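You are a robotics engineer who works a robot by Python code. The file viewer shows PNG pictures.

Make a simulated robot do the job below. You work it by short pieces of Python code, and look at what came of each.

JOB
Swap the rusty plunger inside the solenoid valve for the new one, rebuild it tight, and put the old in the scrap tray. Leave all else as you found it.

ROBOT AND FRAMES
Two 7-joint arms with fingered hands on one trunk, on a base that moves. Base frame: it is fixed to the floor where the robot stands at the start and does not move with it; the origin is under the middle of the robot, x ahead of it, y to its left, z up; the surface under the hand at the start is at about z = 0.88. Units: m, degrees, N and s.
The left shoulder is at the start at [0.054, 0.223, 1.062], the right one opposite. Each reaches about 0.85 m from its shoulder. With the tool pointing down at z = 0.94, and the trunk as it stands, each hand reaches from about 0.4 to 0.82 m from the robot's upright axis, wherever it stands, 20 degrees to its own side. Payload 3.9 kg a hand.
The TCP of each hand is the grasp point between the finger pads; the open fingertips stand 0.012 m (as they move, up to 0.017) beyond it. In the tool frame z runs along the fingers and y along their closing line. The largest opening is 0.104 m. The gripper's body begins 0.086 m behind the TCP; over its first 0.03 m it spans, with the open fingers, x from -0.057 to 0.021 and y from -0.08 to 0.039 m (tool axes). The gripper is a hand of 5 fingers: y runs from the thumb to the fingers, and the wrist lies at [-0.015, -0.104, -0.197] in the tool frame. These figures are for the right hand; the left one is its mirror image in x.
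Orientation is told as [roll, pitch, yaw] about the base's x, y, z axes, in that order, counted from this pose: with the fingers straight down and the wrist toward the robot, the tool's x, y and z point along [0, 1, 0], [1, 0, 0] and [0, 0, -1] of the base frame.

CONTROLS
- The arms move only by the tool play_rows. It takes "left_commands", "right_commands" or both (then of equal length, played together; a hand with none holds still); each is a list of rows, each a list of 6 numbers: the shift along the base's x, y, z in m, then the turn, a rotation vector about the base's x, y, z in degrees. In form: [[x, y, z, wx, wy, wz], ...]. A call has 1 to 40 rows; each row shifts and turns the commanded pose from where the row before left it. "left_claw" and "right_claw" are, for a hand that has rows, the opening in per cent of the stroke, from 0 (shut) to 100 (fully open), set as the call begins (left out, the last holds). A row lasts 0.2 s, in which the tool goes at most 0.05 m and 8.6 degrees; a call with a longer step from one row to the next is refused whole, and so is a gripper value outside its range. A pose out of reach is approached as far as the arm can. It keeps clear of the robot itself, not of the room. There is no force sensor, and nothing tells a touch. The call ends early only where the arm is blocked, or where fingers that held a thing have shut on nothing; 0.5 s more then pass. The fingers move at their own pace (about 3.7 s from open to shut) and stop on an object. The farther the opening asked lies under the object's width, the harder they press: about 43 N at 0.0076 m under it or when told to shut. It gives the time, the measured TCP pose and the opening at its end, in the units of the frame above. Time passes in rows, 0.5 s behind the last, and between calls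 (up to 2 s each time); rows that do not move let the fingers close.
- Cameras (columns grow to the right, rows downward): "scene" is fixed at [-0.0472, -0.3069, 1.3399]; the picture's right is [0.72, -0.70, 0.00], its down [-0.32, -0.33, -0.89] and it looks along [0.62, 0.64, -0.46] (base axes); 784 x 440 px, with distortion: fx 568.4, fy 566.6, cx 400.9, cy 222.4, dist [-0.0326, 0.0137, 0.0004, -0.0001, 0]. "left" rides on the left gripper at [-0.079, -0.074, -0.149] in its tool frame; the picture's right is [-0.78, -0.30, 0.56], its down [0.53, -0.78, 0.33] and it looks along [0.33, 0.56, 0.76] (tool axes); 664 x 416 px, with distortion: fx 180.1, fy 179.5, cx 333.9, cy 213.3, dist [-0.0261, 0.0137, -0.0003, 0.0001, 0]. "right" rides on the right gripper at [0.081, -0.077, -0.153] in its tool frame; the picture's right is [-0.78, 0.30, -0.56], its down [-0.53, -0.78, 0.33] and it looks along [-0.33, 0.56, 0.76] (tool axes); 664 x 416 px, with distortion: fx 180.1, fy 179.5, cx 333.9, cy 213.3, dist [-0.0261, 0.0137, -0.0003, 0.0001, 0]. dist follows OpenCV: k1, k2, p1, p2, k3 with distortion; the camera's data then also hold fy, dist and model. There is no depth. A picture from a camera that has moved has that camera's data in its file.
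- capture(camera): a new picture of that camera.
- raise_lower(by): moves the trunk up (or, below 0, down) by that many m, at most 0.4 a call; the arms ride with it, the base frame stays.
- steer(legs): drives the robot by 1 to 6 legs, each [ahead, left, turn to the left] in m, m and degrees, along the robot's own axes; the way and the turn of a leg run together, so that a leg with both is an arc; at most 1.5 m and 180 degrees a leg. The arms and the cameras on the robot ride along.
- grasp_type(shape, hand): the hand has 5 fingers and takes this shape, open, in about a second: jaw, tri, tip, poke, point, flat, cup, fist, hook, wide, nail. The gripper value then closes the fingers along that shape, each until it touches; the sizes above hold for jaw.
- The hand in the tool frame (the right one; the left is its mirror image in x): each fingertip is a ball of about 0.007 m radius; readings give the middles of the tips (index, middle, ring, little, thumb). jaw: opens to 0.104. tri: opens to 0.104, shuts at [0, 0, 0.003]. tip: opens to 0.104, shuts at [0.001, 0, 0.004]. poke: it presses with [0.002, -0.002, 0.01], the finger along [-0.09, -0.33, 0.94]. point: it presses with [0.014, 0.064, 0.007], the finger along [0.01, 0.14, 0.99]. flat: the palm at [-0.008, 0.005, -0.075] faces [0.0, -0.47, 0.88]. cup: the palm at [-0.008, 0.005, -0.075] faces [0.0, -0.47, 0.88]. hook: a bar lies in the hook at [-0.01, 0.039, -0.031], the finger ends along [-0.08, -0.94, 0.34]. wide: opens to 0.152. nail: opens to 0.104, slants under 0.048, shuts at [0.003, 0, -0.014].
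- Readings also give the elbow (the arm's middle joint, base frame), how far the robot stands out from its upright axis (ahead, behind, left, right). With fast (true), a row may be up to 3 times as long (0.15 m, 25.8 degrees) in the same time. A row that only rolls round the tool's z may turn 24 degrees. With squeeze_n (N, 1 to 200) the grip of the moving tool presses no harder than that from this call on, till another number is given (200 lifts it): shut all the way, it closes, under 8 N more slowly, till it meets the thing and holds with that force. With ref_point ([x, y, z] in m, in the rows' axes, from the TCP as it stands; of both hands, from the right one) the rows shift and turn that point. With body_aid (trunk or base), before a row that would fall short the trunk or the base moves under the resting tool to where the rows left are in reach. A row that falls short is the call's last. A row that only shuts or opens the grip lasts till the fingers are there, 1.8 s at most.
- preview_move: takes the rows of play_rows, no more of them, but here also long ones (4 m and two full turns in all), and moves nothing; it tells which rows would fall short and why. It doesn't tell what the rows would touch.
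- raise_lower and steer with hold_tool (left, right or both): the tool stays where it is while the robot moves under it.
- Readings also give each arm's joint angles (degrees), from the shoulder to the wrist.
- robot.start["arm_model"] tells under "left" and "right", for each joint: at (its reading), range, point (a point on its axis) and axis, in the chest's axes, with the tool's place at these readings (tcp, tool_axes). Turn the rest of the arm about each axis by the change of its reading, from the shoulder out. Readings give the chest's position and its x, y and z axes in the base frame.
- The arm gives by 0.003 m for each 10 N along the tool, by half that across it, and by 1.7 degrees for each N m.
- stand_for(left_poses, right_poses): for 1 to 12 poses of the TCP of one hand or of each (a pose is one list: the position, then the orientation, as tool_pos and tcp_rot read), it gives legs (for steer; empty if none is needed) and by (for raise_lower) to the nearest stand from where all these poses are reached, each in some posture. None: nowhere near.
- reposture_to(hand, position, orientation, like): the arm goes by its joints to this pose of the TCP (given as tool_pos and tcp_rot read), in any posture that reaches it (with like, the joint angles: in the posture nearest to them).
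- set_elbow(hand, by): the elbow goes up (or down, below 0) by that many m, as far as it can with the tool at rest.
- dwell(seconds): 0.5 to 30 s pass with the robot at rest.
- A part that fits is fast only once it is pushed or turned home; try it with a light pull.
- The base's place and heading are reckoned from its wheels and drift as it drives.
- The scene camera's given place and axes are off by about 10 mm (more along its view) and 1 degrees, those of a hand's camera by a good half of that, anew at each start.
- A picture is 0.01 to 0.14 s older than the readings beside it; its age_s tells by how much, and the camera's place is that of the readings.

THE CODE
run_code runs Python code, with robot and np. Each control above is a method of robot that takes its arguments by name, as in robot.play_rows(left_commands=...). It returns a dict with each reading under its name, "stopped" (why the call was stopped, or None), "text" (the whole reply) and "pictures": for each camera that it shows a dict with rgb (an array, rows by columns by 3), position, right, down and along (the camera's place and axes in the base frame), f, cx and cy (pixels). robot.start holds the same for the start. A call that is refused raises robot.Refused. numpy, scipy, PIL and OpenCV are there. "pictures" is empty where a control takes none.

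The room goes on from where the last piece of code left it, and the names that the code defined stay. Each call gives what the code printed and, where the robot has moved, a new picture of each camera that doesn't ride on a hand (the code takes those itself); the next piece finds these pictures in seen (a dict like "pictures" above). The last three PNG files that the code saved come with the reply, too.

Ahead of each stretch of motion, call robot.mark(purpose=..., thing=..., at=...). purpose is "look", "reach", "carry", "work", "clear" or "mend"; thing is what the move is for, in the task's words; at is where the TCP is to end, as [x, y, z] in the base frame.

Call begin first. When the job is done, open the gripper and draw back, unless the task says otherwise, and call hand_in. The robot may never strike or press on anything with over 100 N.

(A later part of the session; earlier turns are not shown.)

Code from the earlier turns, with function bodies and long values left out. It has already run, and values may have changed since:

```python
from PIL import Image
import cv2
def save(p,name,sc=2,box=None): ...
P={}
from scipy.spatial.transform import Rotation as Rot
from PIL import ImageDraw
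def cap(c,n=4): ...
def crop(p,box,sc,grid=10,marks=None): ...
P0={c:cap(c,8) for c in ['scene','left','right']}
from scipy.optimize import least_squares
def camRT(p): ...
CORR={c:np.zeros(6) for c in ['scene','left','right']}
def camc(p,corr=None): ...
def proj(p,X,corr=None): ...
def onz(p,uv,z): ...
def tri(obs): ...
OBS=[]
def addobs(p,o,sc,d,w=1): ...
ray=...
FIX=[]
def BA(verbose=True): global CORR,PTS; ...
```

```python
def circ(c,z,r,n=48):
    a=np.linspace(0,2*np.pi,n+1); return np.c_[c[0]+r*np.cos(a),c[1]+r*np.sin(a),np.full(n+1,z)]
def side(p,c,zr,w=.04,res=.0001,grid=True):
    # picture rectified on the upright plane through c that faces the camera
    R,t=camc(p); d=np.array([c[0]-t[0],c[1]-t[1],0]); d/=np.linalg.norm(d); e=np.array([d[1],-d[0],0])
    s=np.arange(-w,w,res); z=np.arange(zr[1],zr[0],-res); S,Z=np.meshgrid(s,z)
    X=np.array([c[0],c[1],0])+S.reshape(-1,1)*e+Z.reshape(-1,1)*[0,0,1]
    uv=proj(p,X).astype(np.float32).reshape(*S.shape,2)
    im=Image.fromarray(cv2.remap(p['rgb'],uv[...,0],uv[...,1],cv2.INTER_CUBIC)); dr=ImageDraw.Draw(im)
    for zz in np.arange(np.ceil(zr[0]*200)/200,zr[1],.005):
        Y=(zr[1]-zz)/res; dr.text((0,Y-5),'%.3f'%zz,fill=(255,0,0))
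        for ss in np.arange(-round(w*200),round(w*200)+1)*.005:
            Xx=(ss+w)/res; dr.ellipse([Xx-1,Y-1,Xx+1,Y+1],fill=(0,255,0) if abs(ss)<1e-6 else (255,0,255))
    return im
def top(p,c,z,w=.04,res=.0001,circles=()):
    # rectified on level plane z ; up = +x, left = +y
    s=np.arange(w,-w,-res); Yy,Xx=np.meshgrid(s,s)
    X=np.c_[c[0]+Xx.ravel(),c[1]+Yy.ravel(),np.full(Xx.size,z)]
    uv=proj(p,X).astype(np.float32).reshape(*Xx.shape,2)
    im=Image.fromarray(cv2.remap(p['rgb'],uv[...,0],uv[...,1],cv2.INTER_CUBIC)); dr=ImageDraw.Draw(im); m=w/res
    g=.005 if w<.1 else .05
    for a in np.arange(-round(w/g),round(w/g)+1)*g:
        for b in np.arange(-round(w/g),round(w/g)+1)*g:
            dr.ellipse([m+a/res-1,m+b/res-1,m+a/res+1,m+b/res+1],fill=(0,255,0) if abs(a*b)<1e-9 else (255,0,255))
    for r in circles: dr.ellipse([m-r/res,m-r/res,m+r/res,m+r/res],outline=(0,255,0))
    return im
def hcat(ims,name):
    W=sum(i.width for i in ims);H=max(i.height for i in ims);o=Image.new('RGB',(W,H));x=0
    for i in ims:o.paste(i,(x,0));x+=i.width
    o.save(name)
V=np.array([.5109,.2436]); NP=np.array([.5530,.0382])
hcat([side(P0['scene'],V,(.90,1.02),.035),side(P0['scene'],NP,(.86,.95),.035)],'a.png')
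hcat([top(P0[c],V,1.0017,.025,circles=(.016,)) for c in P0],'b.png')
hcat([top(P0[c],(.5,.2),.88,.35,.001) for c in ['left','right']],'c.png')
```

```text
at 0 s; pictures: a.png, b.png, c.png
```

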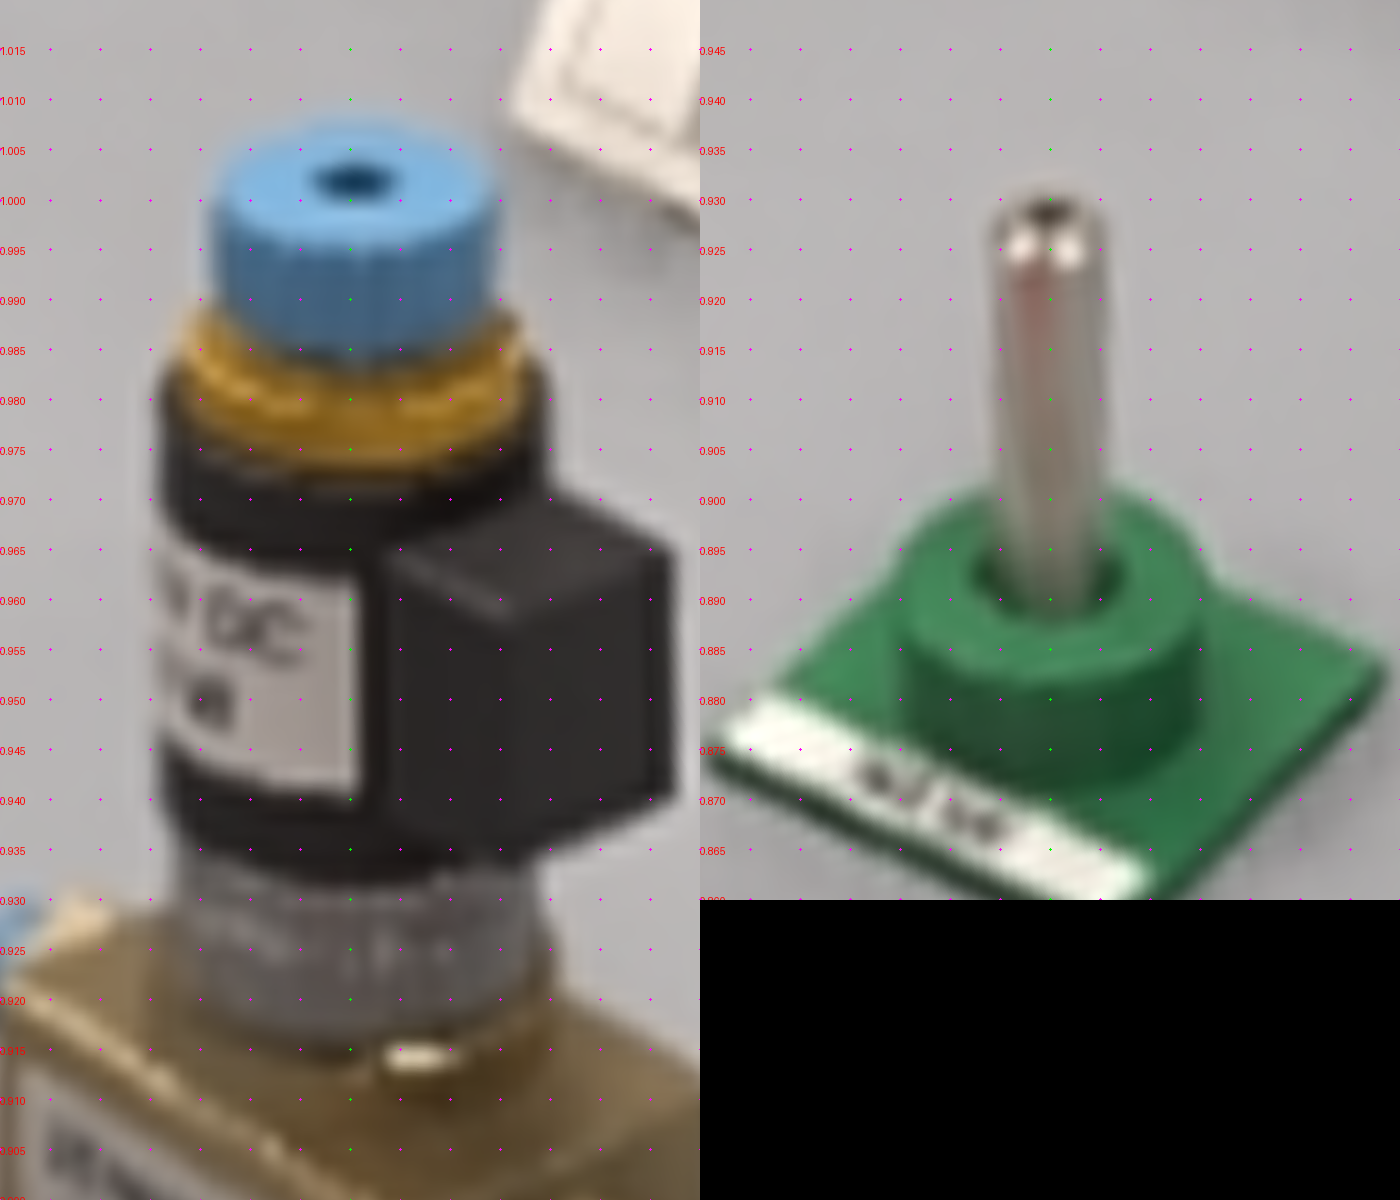

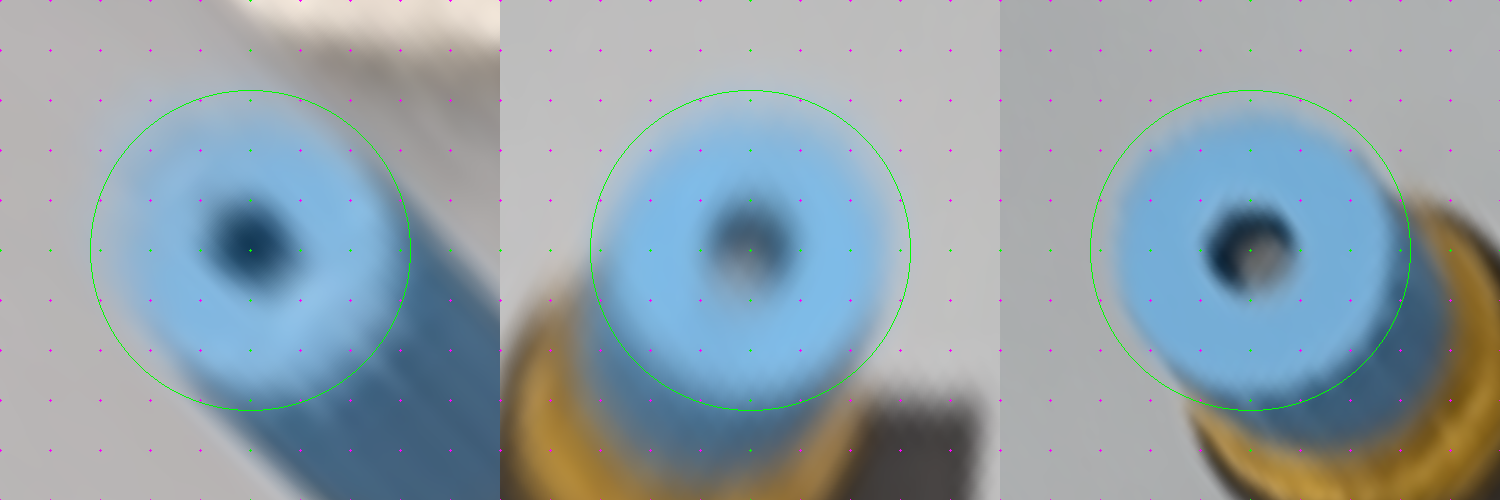

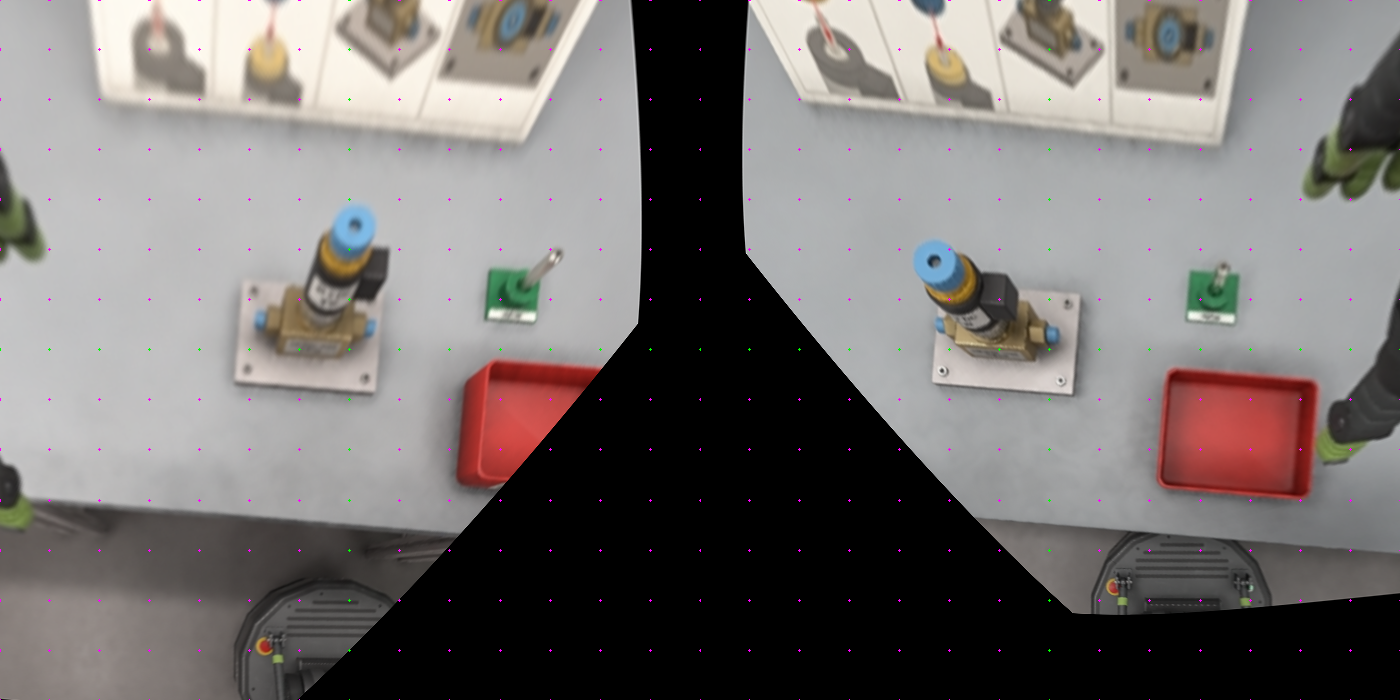

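```python
S=robot.start
for h in ['left','right']:
  for z in [1.0,.935]:
    d=np.r_[V,z]-np.array(S[h+'_tool_pos'])
    for sg in [1,-1]:
        rows=[list(d)+[0,0,0]]+[[0,0,0,0,0,sg*10]]*18
        r=robot.preview_move(**{h+'_commands':rows}); print(h,z,sg,r['text'][:500]); print()
print(r.keys())
```

```text
left 1.0 1 left hand would fall short: row 10, 11, 12, 13, 14, 15, 16, 17, 18, 19 (row 10: joint 2, 6 at its end (1 is at the shoulder); short by 0.003 m and 7.0 degrees; another posture of the arm reaches the last pose; with body_aid the robot looks for a place from which the rows are in reach)
left fingertips at the last pose, as now bent (base frame): [[0.452, 0.248, 0.999], [0.451, 0.231, 0.998], [0.45, 0.214, 1.002], [0.453, 0.199, 1.021], [0.569, 0.242, 1.0]]

left 1.0 -1 left hand would fall short: row 17, 18, 19 (row 17: joint 2, 6 at its end (1 is at the shoulder); short by 0.003 m and 12.0 degrees; another posture of the arm reaches the last pose; with body_aid the robot looks for a place from which the rows are in reach)
left fingertips at the last pose, as now bent (base frame): [[0.452, 0.248, 0.999], [0.451, 0.231, 0.998], [0.45, 0.214, 1.002], [0.453, 0.199, 1.021], [0.569, 0.242, 1.0]]

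left 0.935 1 left hand would fall short: row 11, 12, 13, 14, 15, 16, 17, 18, 19 (row 11: joint 2, 6 at its end (1 is at the shoulder); short by 0.001 m and 10.0 degrees; another posture of the arm reaches the last pose; with body_aid the robot looks for a place from which the rows are in reach)
left fingertips at the last pose, as now bent (base frame): [[0.452, 0.248, 0.934], [0.451, 0.231, 0.933], [0.45, 0.214, 0.937], [0.453, 0.199, 0.956], [0.569, 0.242, 0.935]]

left 0.935 -1 left hand would fall short: row 17, 18, 19 (row 17: joint 1, 2 at its end (1 is at the shoulder); short by 0.001 m and 4.0 degrees; another posture of the arm reaches the last pose; with body_aid the robot looks for a place from which the rows are in reach)
left fingertips at the last pose, as now bent (base frame): [[0.452, 0.248, 0.934], [0.451, 0.231, 0.933], [0.45, 0.214, 0.937], [0.453, 0.199, 0.956], [0.569, 0.242, 0.935]]

right 1.0 1 right hand would fall short: row 1, 2, 12, 13, 14, 15, 16, 17, 18, 19 (row 1: the arm would meet the robot's body; short by 0.025 m and 0.0 degrees; no clear posture reaches the last pose from here; it does with the base 0.141 m ahead and 0.141 to the left; with body_aid the robot looks for a place from which the rows are in reach)
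right fingertips at the last pose, as now bent (base frame): [[0.452, 0.236, 0.998], [0.451, 0.253, 0.997], [0.451, 0.27, 1.001], [0.453, 0.285, 1.02], [0.569, 0.242,

right 1.0 -1 right hand would fall short: row 1, 2, 3, 4, 5, 6, 7, 8, 9, 10, 11, 12, 13, 14, 15, 16, 17, 18, 19 (row 1: the arm would meet the robot's body; short by 0.025 m and 0.0 degrees; no clear posture reaches the last pose from here; it does with the base 0.141 m ahead and 0.141 to the left; with body_aid the robot looks for a place from which the rows are in reach)
right fingertips at the last pose, as now bent (base frame): [[0.452, 0.236, 0.998], [0.451, 0.253, 0.997], [0.451, 0.27, 1.001], [0.453,

right 0.935 1 right hand would fall short: row 1, 12, 13, 14, 15, 16, 17, 18, 19 (row 1: joint 2 at its end (1 is at the shoulder); short by 0.012 m and 0.0 degrees; no clear posture reaches the last pose from here; it does with the base 0.141 m ahead and 0.141 to the left; with body_aid the robot looks for a place from which the rows are in reach)
right fingertips at the last pose, as now bent (base frame): [[0.452, 0.236, 0.933], [0.451, 0.253, 0.932], [0.451, 0.27, 0.936], [0.453, 0.285, 0.955], [0.569, 0.

right 0.935 -1 right hand would fall short: row 1, 2, 3, 4, 5, 6, 7, 8, 9, 10, 11, 12, 13, 14, 15, 16, 17, 18, 19 (row 1: joint 2 at its end (1 is at the shoulder); short by 0.012 m and 0.0 degrees; no clear posture reaches the last pose from here; it does with the base 0.141 m ahead and 0.141 to the left; with body_aid the robot looks for a place from which the rows are in reach)
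right fingertips at the last pose, as now bent (base frame): [[0.452, 0.236, 0.933], [0.451, 0.253, 0.932], [0.451, 0.27, 0.936], [

dict_keys(['stopped', 'text', 'right hand would fall short', 'right fingertips at the last pose, as now bent (base frame)', 'pictures'])
at 0 s; pictures: scene
```

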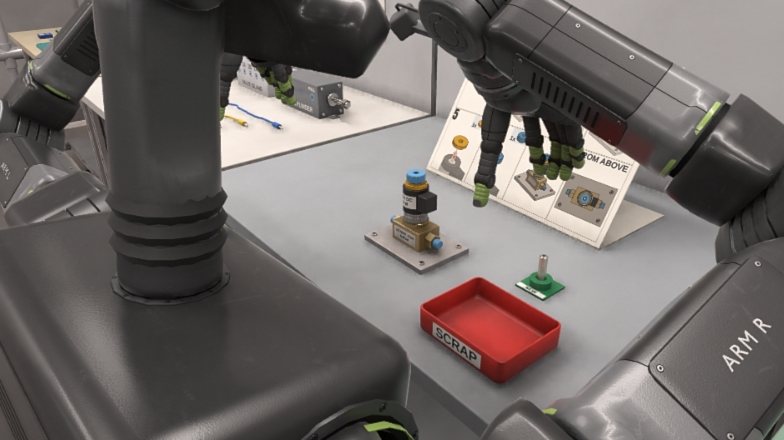

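```python
R0=np.array([[0,1,0],[1,0,0],[0,0,-1]],float).T
def toolR(rpy): return Rot.from_euler('xyz',rpy,degrees=True).as_matrix()@R0
LAST=dict(robot.start)
CMD={h:[np.array(S[h+'_tool_pos'],float),Rot.from_euler('xyz',S[h+'_tcp_rot'],degrees=True)] for h in ['left','right']}
LOG=[]
def upd(r):
    global LAST
    LAST={k:v for k,v in r.items() if k!='pictures'}; LOG.append(LAST); return r
def tips(h,r=None):
    r=r or LAST; return np.array(r[h+'_tool_pos'])+np.array(r[h+'_fingertips'])@toolR(r[h+'_tcp_rot']).T
def show(h,t=False):
    r=LAST; print('t',r['t'],h,'pos',r[h+'_tool_pos'],'rot',r[h+'_tcp_rot'],'open',r[h+'_opening'],'| err mm',np.round((np.array(r[h+'_tool_pos'])-CMD[h][0])*1000,1),'deg',np.round((Rot.from_euler('xyz',r[h+'_tcp_rot'],degrees=True)*CMD[h][1].inv()).as_rotvec(degrees=True),1),'stop',r['stopped'])
    if t: print('   tips',r[h+'_fingertips'],'\n   q',r[h+'_joint angles'],'elbow',r[h+'_elbow'],'chest',r['chest position'])
def RY(a): return Rot.from_euler('xyz',[0,0,a] if np.isscalar(a) else a,degrees=True)
def plan(h,pts,rot=None,v=.03,w=6.5,n=None,rad=.03):
    p0,r0=CMD[h]; W=[p0]+[np.array(p,float) for p in pts]; Q=[W[0]]
    for i in range(1,len(W)-1):
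        a,b,c=W[i-1:i+2]; la,lc=np.linalg.norm(b-a),np.linalg.norm(c-b)
        s=b+(a-b)/max(la,1e-9)*min(rad,la/2); e=b+(c-b)/max(lc,1e-9)*min(rad,lc/2)
        Q+=[(1-t)**2*s+2*t*(1-t)*b+t*t*e for t in np.linspace(0,1,9)]
    Q=np.array(Q+[W[-1]]); L=np.r_[0,np.cumsum(np.linalg.norm(np.diff(Q,axis=0),axis=1)+1e-12)]
    rv=np.zeros(3) if rot is None else (RY(rot)*r0.inv()).as_rotvec(degrees=True)
    def prof(n):
        k=np.arange(n); u=np.minimum(1,np.minimum((k+1)/3,(n-k)/3)); return u/u.sum()
    if n is None:
        n=1
        while prof(n).max()*L[-1]>v or prof(n).max()*np.linalg.norm(rv)>w: n+=1
    u=prof(n); s=np.r_[0,np.cumsum(u)]*L[-1]
    X=np.c_[[np.interp(s,L,Q[:,i]) for i in range(3)]].T
    return np.c_[np.diff(X,axis=0),np.outer(u,rv)]
def play(rows,claw=None,**kw):
    a={}
    n=max(len(x) for x in rows.values())
    for h,x in rows.items():
        x=np.r_[np.array(x,float),np.zeros((n-len(x),6))]; a[h+'_commands']=x.tolist()
        if claw and h in claw and claw[h] is not None: a[h+'_claw']=claw[h]
    r=upd(robot.play_rows(**a,**kw))
    for h in rows:
        for x in a[h+'_commands']:
            CMD[h][0]=CMD[h][0]+x[:3]; CMD[h][1]=Rot.from_rotvec(x[3:],degrees=True)*CMD[h][1]
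    if r['stopped']: print('STOPPED',r['text'][:600])
    return r
def go(h,pts,rot=None,claw=None,v=.03,w=6.5,n=None,rad=.03,t=False,**kw):
    r=play({h:plan(h,pts,rot,v,w,n,rad)},{h:claw},**kw); show(h,t); return r
def grip(h,claw,n=1,t=True,**kw):
    r=play({h:np.zeros((n,6))},{h:claw},**kw); show(h,t); return r
def cap(c,n=4):
    acc=0
    for i in range(n):
        p=robot.capture(camera=c)['pictures'][c]; acc=acc+p['rgb'].astype(float)
    p=dict(p); p['rgb']=np.clip(acc/n+0.5,0,255).astype(np.uint8); p['cam']=c; p['read']=LAST
    return p
def capall(n=6): return {c:cap(c,n) for c in ['scene','left','right']}
for c in P0: P0[c]['read']=LAST
robot.mark(purpose='reach',thing='blue nut of the solenoid valve',at=[V[0],V[1],1.005])
upd(robot.grasp_type(shape='tri',hand='left')); show('left',True)
r=go('left',[[V[0],V[1],1.09],[V[0],V[1],1.055]],rot=-110,claw=45,w=7.5,t=True)
print(r['text'])
P1=capall()
for c in P1: save(P1[c],c+'.png')
```

```text
t 0.9 left pos [0.3534, 0.4263, 1.1014] rot [-0.1, 0.1, 0.0] open 0.1021 | err mm [-0.2  0.3  0.2] deg [-0.1 -0.   0. ] stop None
   tips [[-0.0082, 0.0578, 0.0026], [0.0089, 0.0582, 0.0039], [0.0252, -0.0082, -0.0499], [0.0359, -0.0093, -0.0564], [0.0001, -0.0595, 0.0019]] 
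   q [21.9, 92.0, 36.6, 114.1, 97.0, -100.8, 25.8] elbow [0.0644, 0.5497, 1.0885] chest [0.0154, 0.0016, 1.0666]
t 5.5 left pos [0.5106, 0.2426, 1.0577] rot [-0.3, -0.3, -109.7] open 0.0468 | err mm [-0.3 -1.   2.7] deg [-0.2  0.4  0.3] stop None
   tips [[-0.0095, 0.0298, 0.0036], [0.0089, 0.0296, 0.0041], [0.0253, -0.0073, -0.0553], [0.0365, -0.0082, -0.061], [0.0003, -0.0321, 0.0023]] 
   q [-49.6, 138.6, 69.3, 65.3, 148.4, -97.6, -81.9] elbow [0.28, 0.4233, 1.1928] chest [0.0162, 0.0013, 1.0677]
t: 5.5
left_tool_pos: [0.5106, 0.2426, 1.0577]
left_tcp_rot: [-0.3, -0.3, -109.7]
left_opening: 0.0468
left_shape: tri
left_fingertips: [[-0.0095, 0.0298, 0.0036], [0.0089, 0.0296, 0.0041], [0.0253, -0.0073, -0.0553], [0.0365, -0.0082, -0.061], [0.0003, -0.0321, 0.0023]]
left_joint angles: [-49.6, 138.6, 69.3, 65.3, 148.4, -97.6, -81.9]
left_elbow: [0.28, 0.4233, 1.1928]
right_tool_pos: [0.436, 0.0229, 1.0798]
right_tcp_rot: [-0.1, 0.1, 0.1]
right_opening: 0.1038
right_shape: jaw
right_fingertips: [[0.0063, 0.0576, 0.0036], [-0.0108, 0.0591, 0.0047], [-0.0277, 0.0588, 0.0002], [-0.043, 0.0576, -0.0195], [-0.0002, -0.0599, 0.0018]]
right_joint angles: [113.1, 10.8, -63.8, 104.2, 71.8, -115.2, 84.1]
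right_elbow: [0.3656, -0.2689, 1.1493]
left joints allow a turn about the tool's z of: [20.0, -180.0]
trunk travel left (down, up): [-0.185, 0.206]
robot x, y, heading: [0.0008, 0.0003, 0.1]
stands out: [0.616, 0.419, 0.499, 0.329]
chest position: [0.0162, 0.0013, 1.0677]
chest axes: [[0.9882, -0.0002, -0.1529], [0.0, 1.0, -0.0013], [0.1529, 0.0013, 0.9882]]
at 5 s; pictures: scene, scene.png, left.png, right.png
```

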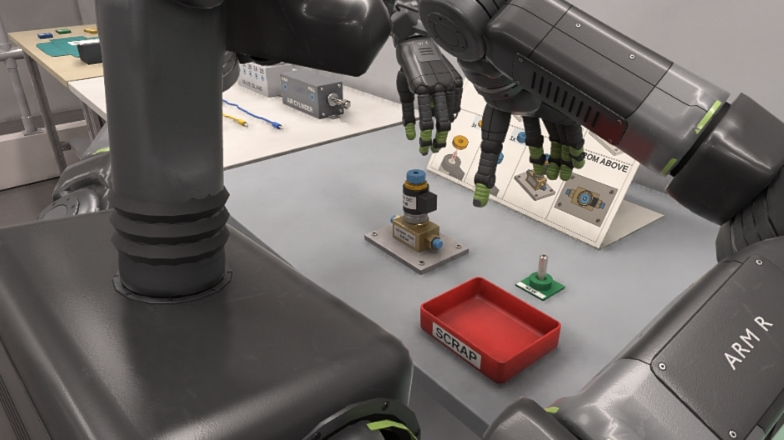

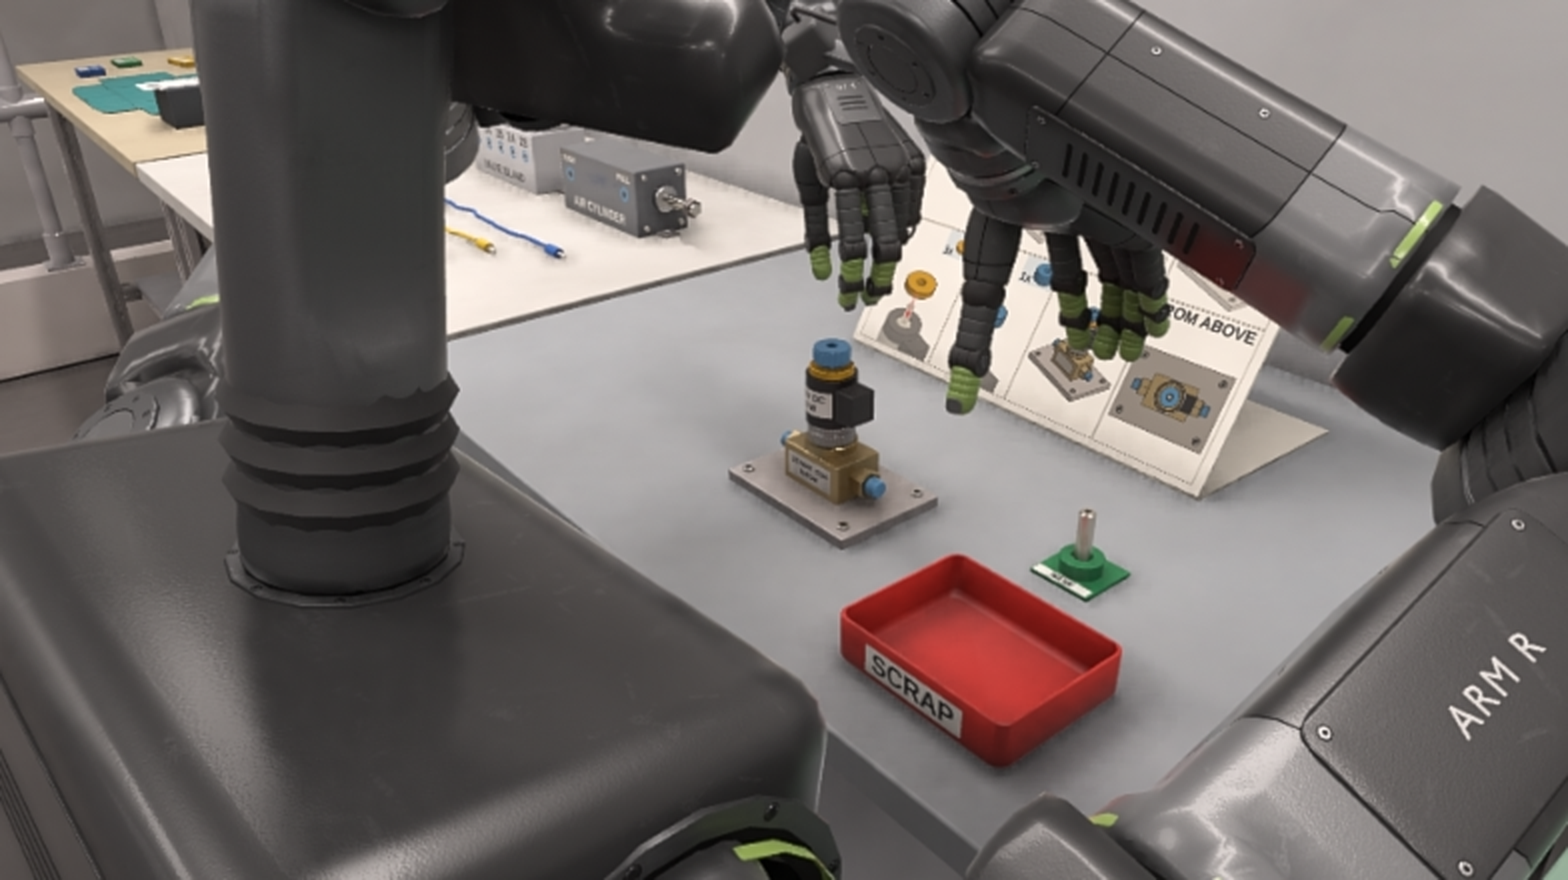

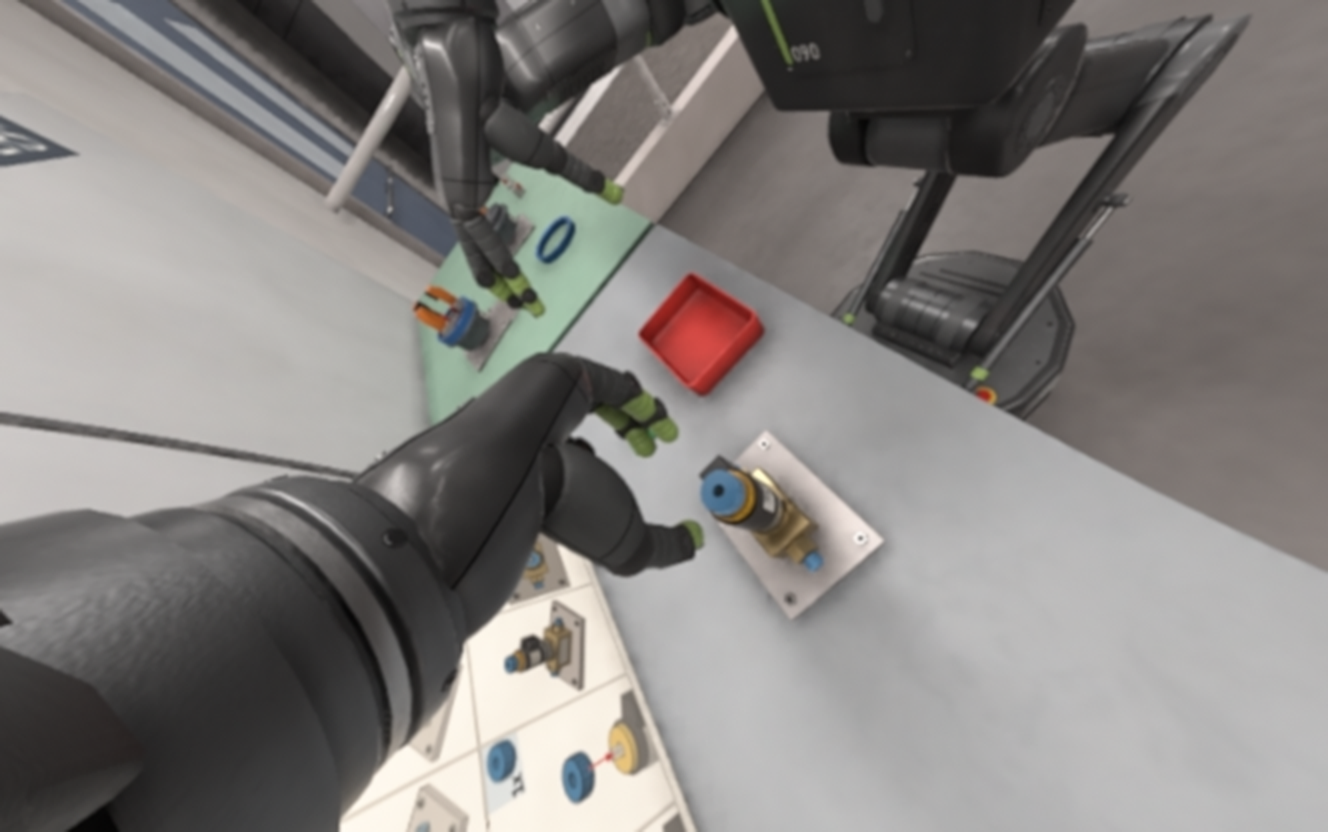

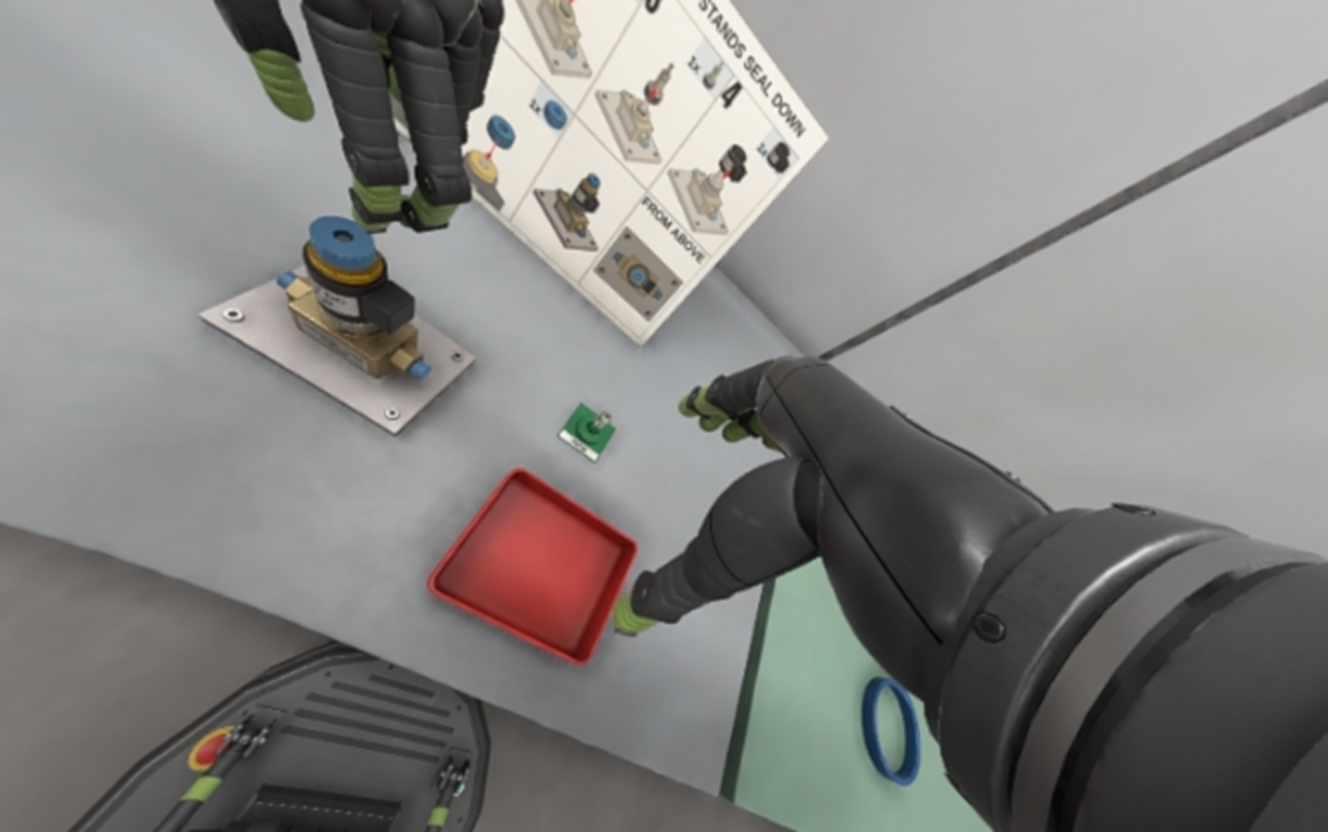

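```python
def ball(p,X,r=.007):
    R,t=camc(p); d=X-t; d/=np.linalg.norm(d); a=np.cross(d,[0,0,1]);a/=np.linalg.norm(a);b=np.cross(d,a)
    an=np.linspace(0,2*np.pi,25); return proj(p,X+r*(np.outer(np.cos(an),a)+np.outer(np.sin(an),b)))
def tipm(p,hs=('left','right')): return [ball(p,tips(h,p['read'])[i]) for h in hs for i in (0,1,4)]
crop(P1['left'],(295,185,455,320),8,marks=tipm(P1['left'])).save('a.png')
hcat([crop(P1['scene'],(395,115,500,215),8,marks=tipm(P1['scene'])),crop(P1['left'],(245,75,325,170),8,marks=tipm(P1['left']))],'b.png')
hcat([crop(P1['right'],(115,15,235,135),7,marks=tipm(P1['right'])),crop(P1['right'],(295,185,385,330),7,marks=tipm(P1['right']))],'c.png')
```

```text
at 5 s; pictures: a.png, b.png, c.png
```

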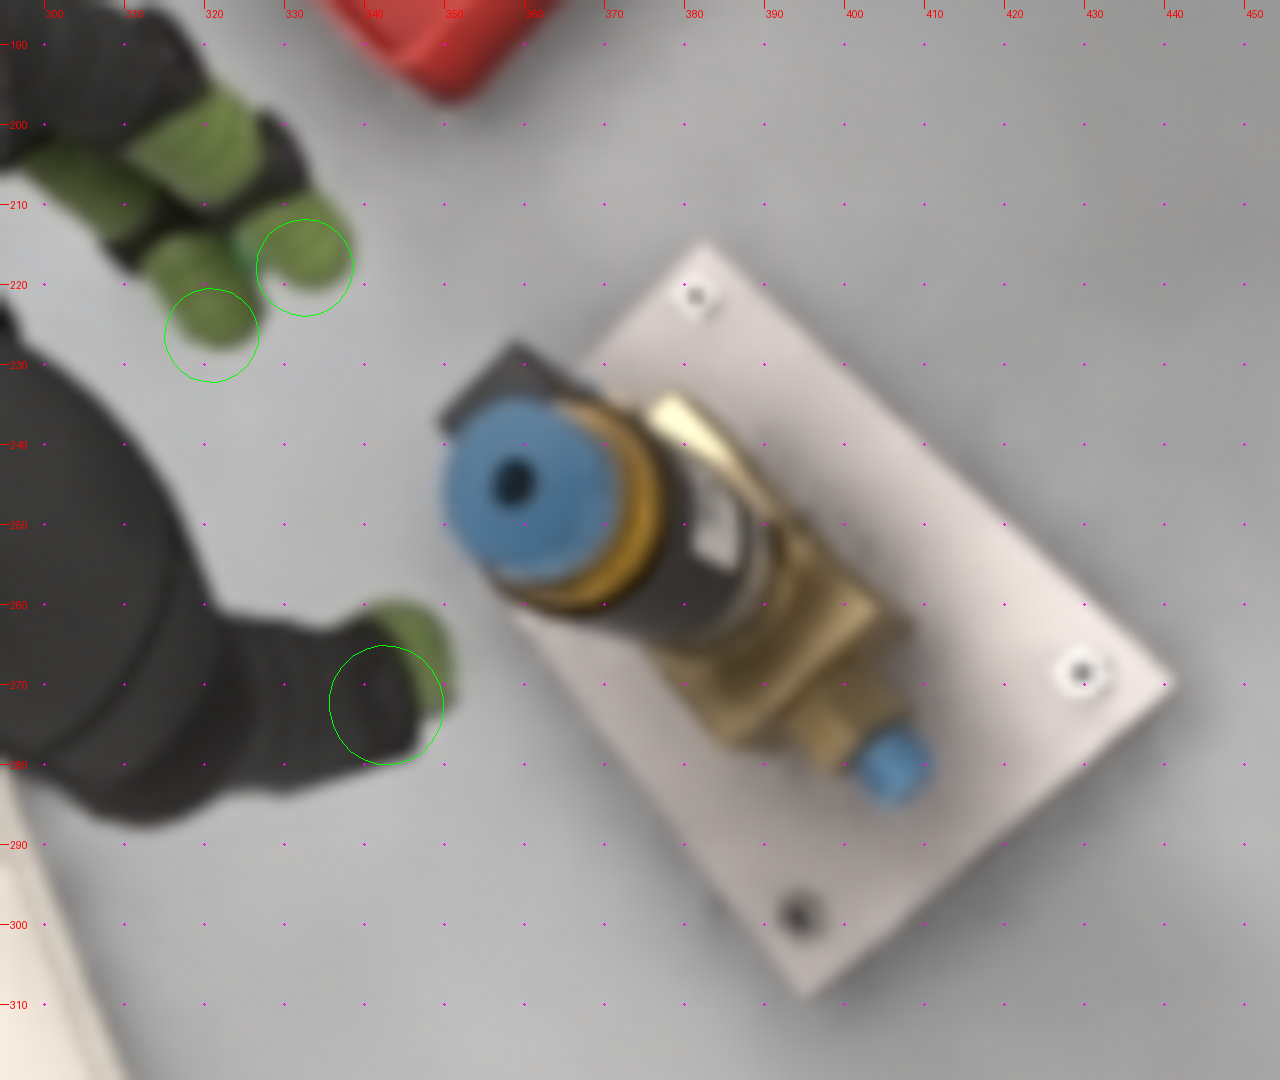

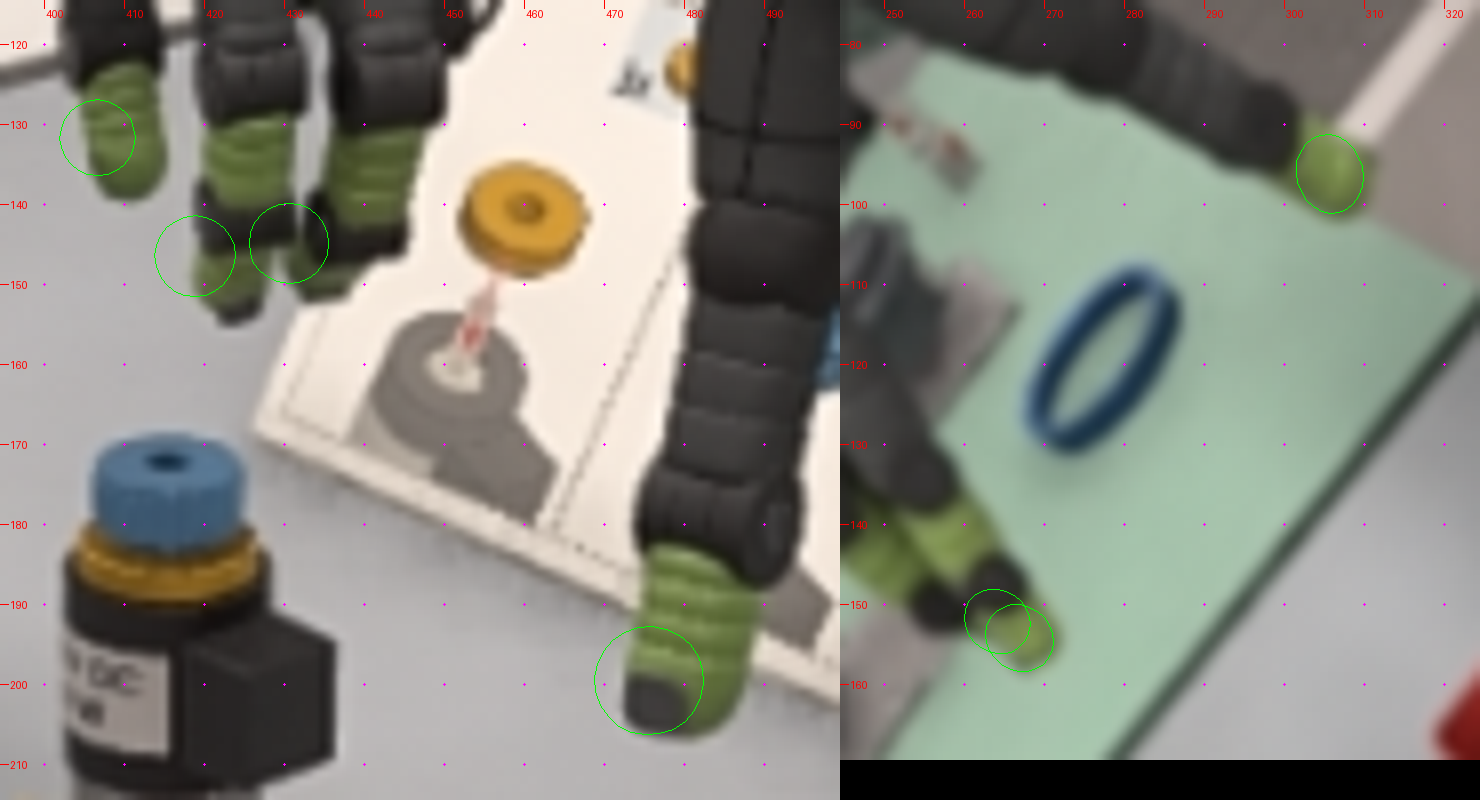

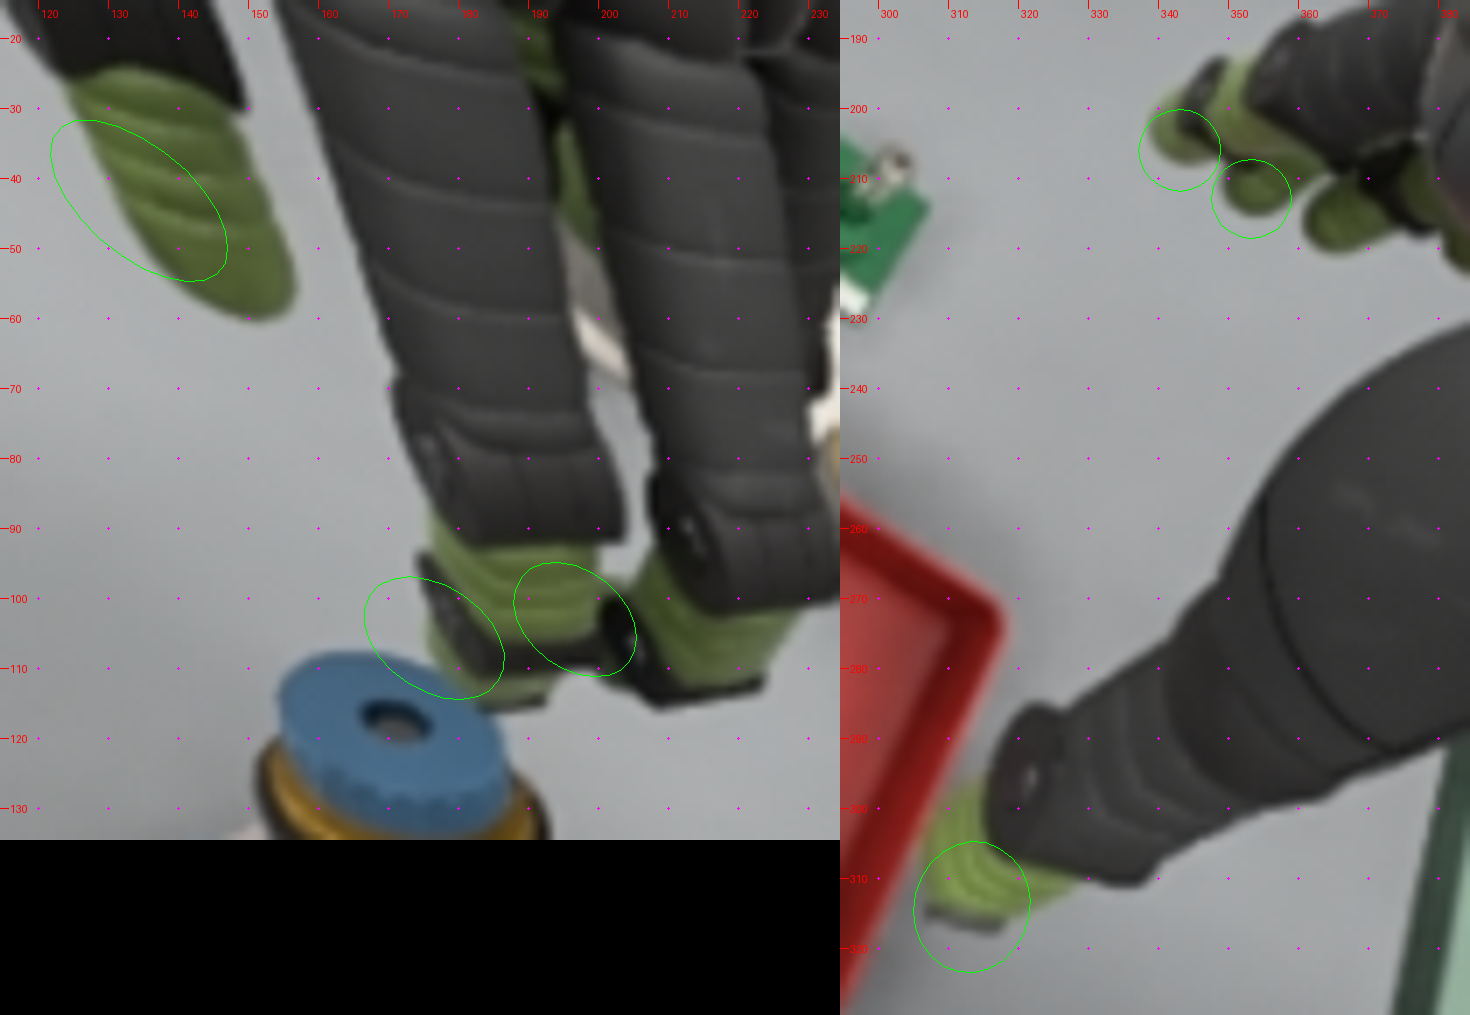

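```python
addobs(P1['left'],(295,185),8,dict(nut=(514,482),B=(696,297),A=(1082,672),D=(799,917),cB=(704,238),cA=(1181,683),cD=(804,1000),k1=(516,340),k2=(437,422),b1=(672,391),b2=(877,608)))
addobs(P0['left'],(385,35),7,dict(D=(119,889),cD=(74,897)))
OBS[:]=[o for o in OBS if not(o[1]=='g3' and o[0]['cam']=='left')]
BA()
crop(P1['left'],(295,185,455,320),8,marks=tipm(P1['left'])).save('a.png')
hcat([crop(P1['scene'],(395,115,500,215),8,marks=tipm(P1['scene'])),crop(P1['left'],(245,75,325,170),8,marks=tipm(P1['left']))],'b.png')
hcat([crop(P1['right'],(115,15,235,135),7,marks=tipm(P1['right'])),crop(P1['right'],(295,185,385,330),7,marks=tipm(P1['right']))],'c.png')
```

```text
scene [-4.2  4.6  5.1] [-0.58 -0.39  0.03]
left [  1.6   4.2 -15.3] [-0.26 -0.1   0.43]
right [-1.7 -0.5 -2.4] [ 0.09  0.3  -0.26]
nut [0.5022 0.2444 1.0064] [1.5 0.9 4.1]
A [0.4691 0.3044 0.8925] [1.2 0.6 5.2]
B [0.4601 0.1895 0.8929] [1.1 1.2 4.9]
C [0.5353 0.1837 0.8926] [2.2 1.5 5.3]
cA [0.4589 0.3166 0.8888] [1.1 0.7 5.2]
cB [0.4476 0.179  0.89  ] [1.  1.3 4.9]
cC [0.545  0.171  0.8891] [2.3 1.7 5.3]
pl [0.5447 0.0412 0.933 ] [2.1 2.6 4.6]
g1 [0.5228 0.0676 0.8848] [1.9 2.4 5. ]
g2 [0.5192 0.0182 0.885 ] [2.  2.9 5. ]
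g3 [0.5681 0.0149 0.885 ] [2.7 3.  5.2]
k1 [0.4892 0.2103 0.9792] [1.4 1.1 4.3]
k2 [0.5104 0.2084 0.9789] [1.6 1.1 4.3]
b1 [0.48   0.2149 0.9223] [1.3 1.  4.7]
b2 [0.4842 0.2761 0.921 ] [1.3 0.6 4.9]
g4 [0.5725 0.0633 0.8844] [2.7 2.7 5.4]
D [0.5443 0.2981 0.8937] [2.4 1.  6. ]
cD [0.556  0.3089 0.8896] [2.6 1.  6.1]
rms 0.1895952087327684
at 5 s; pictures: a.png, b.png, c.png
```

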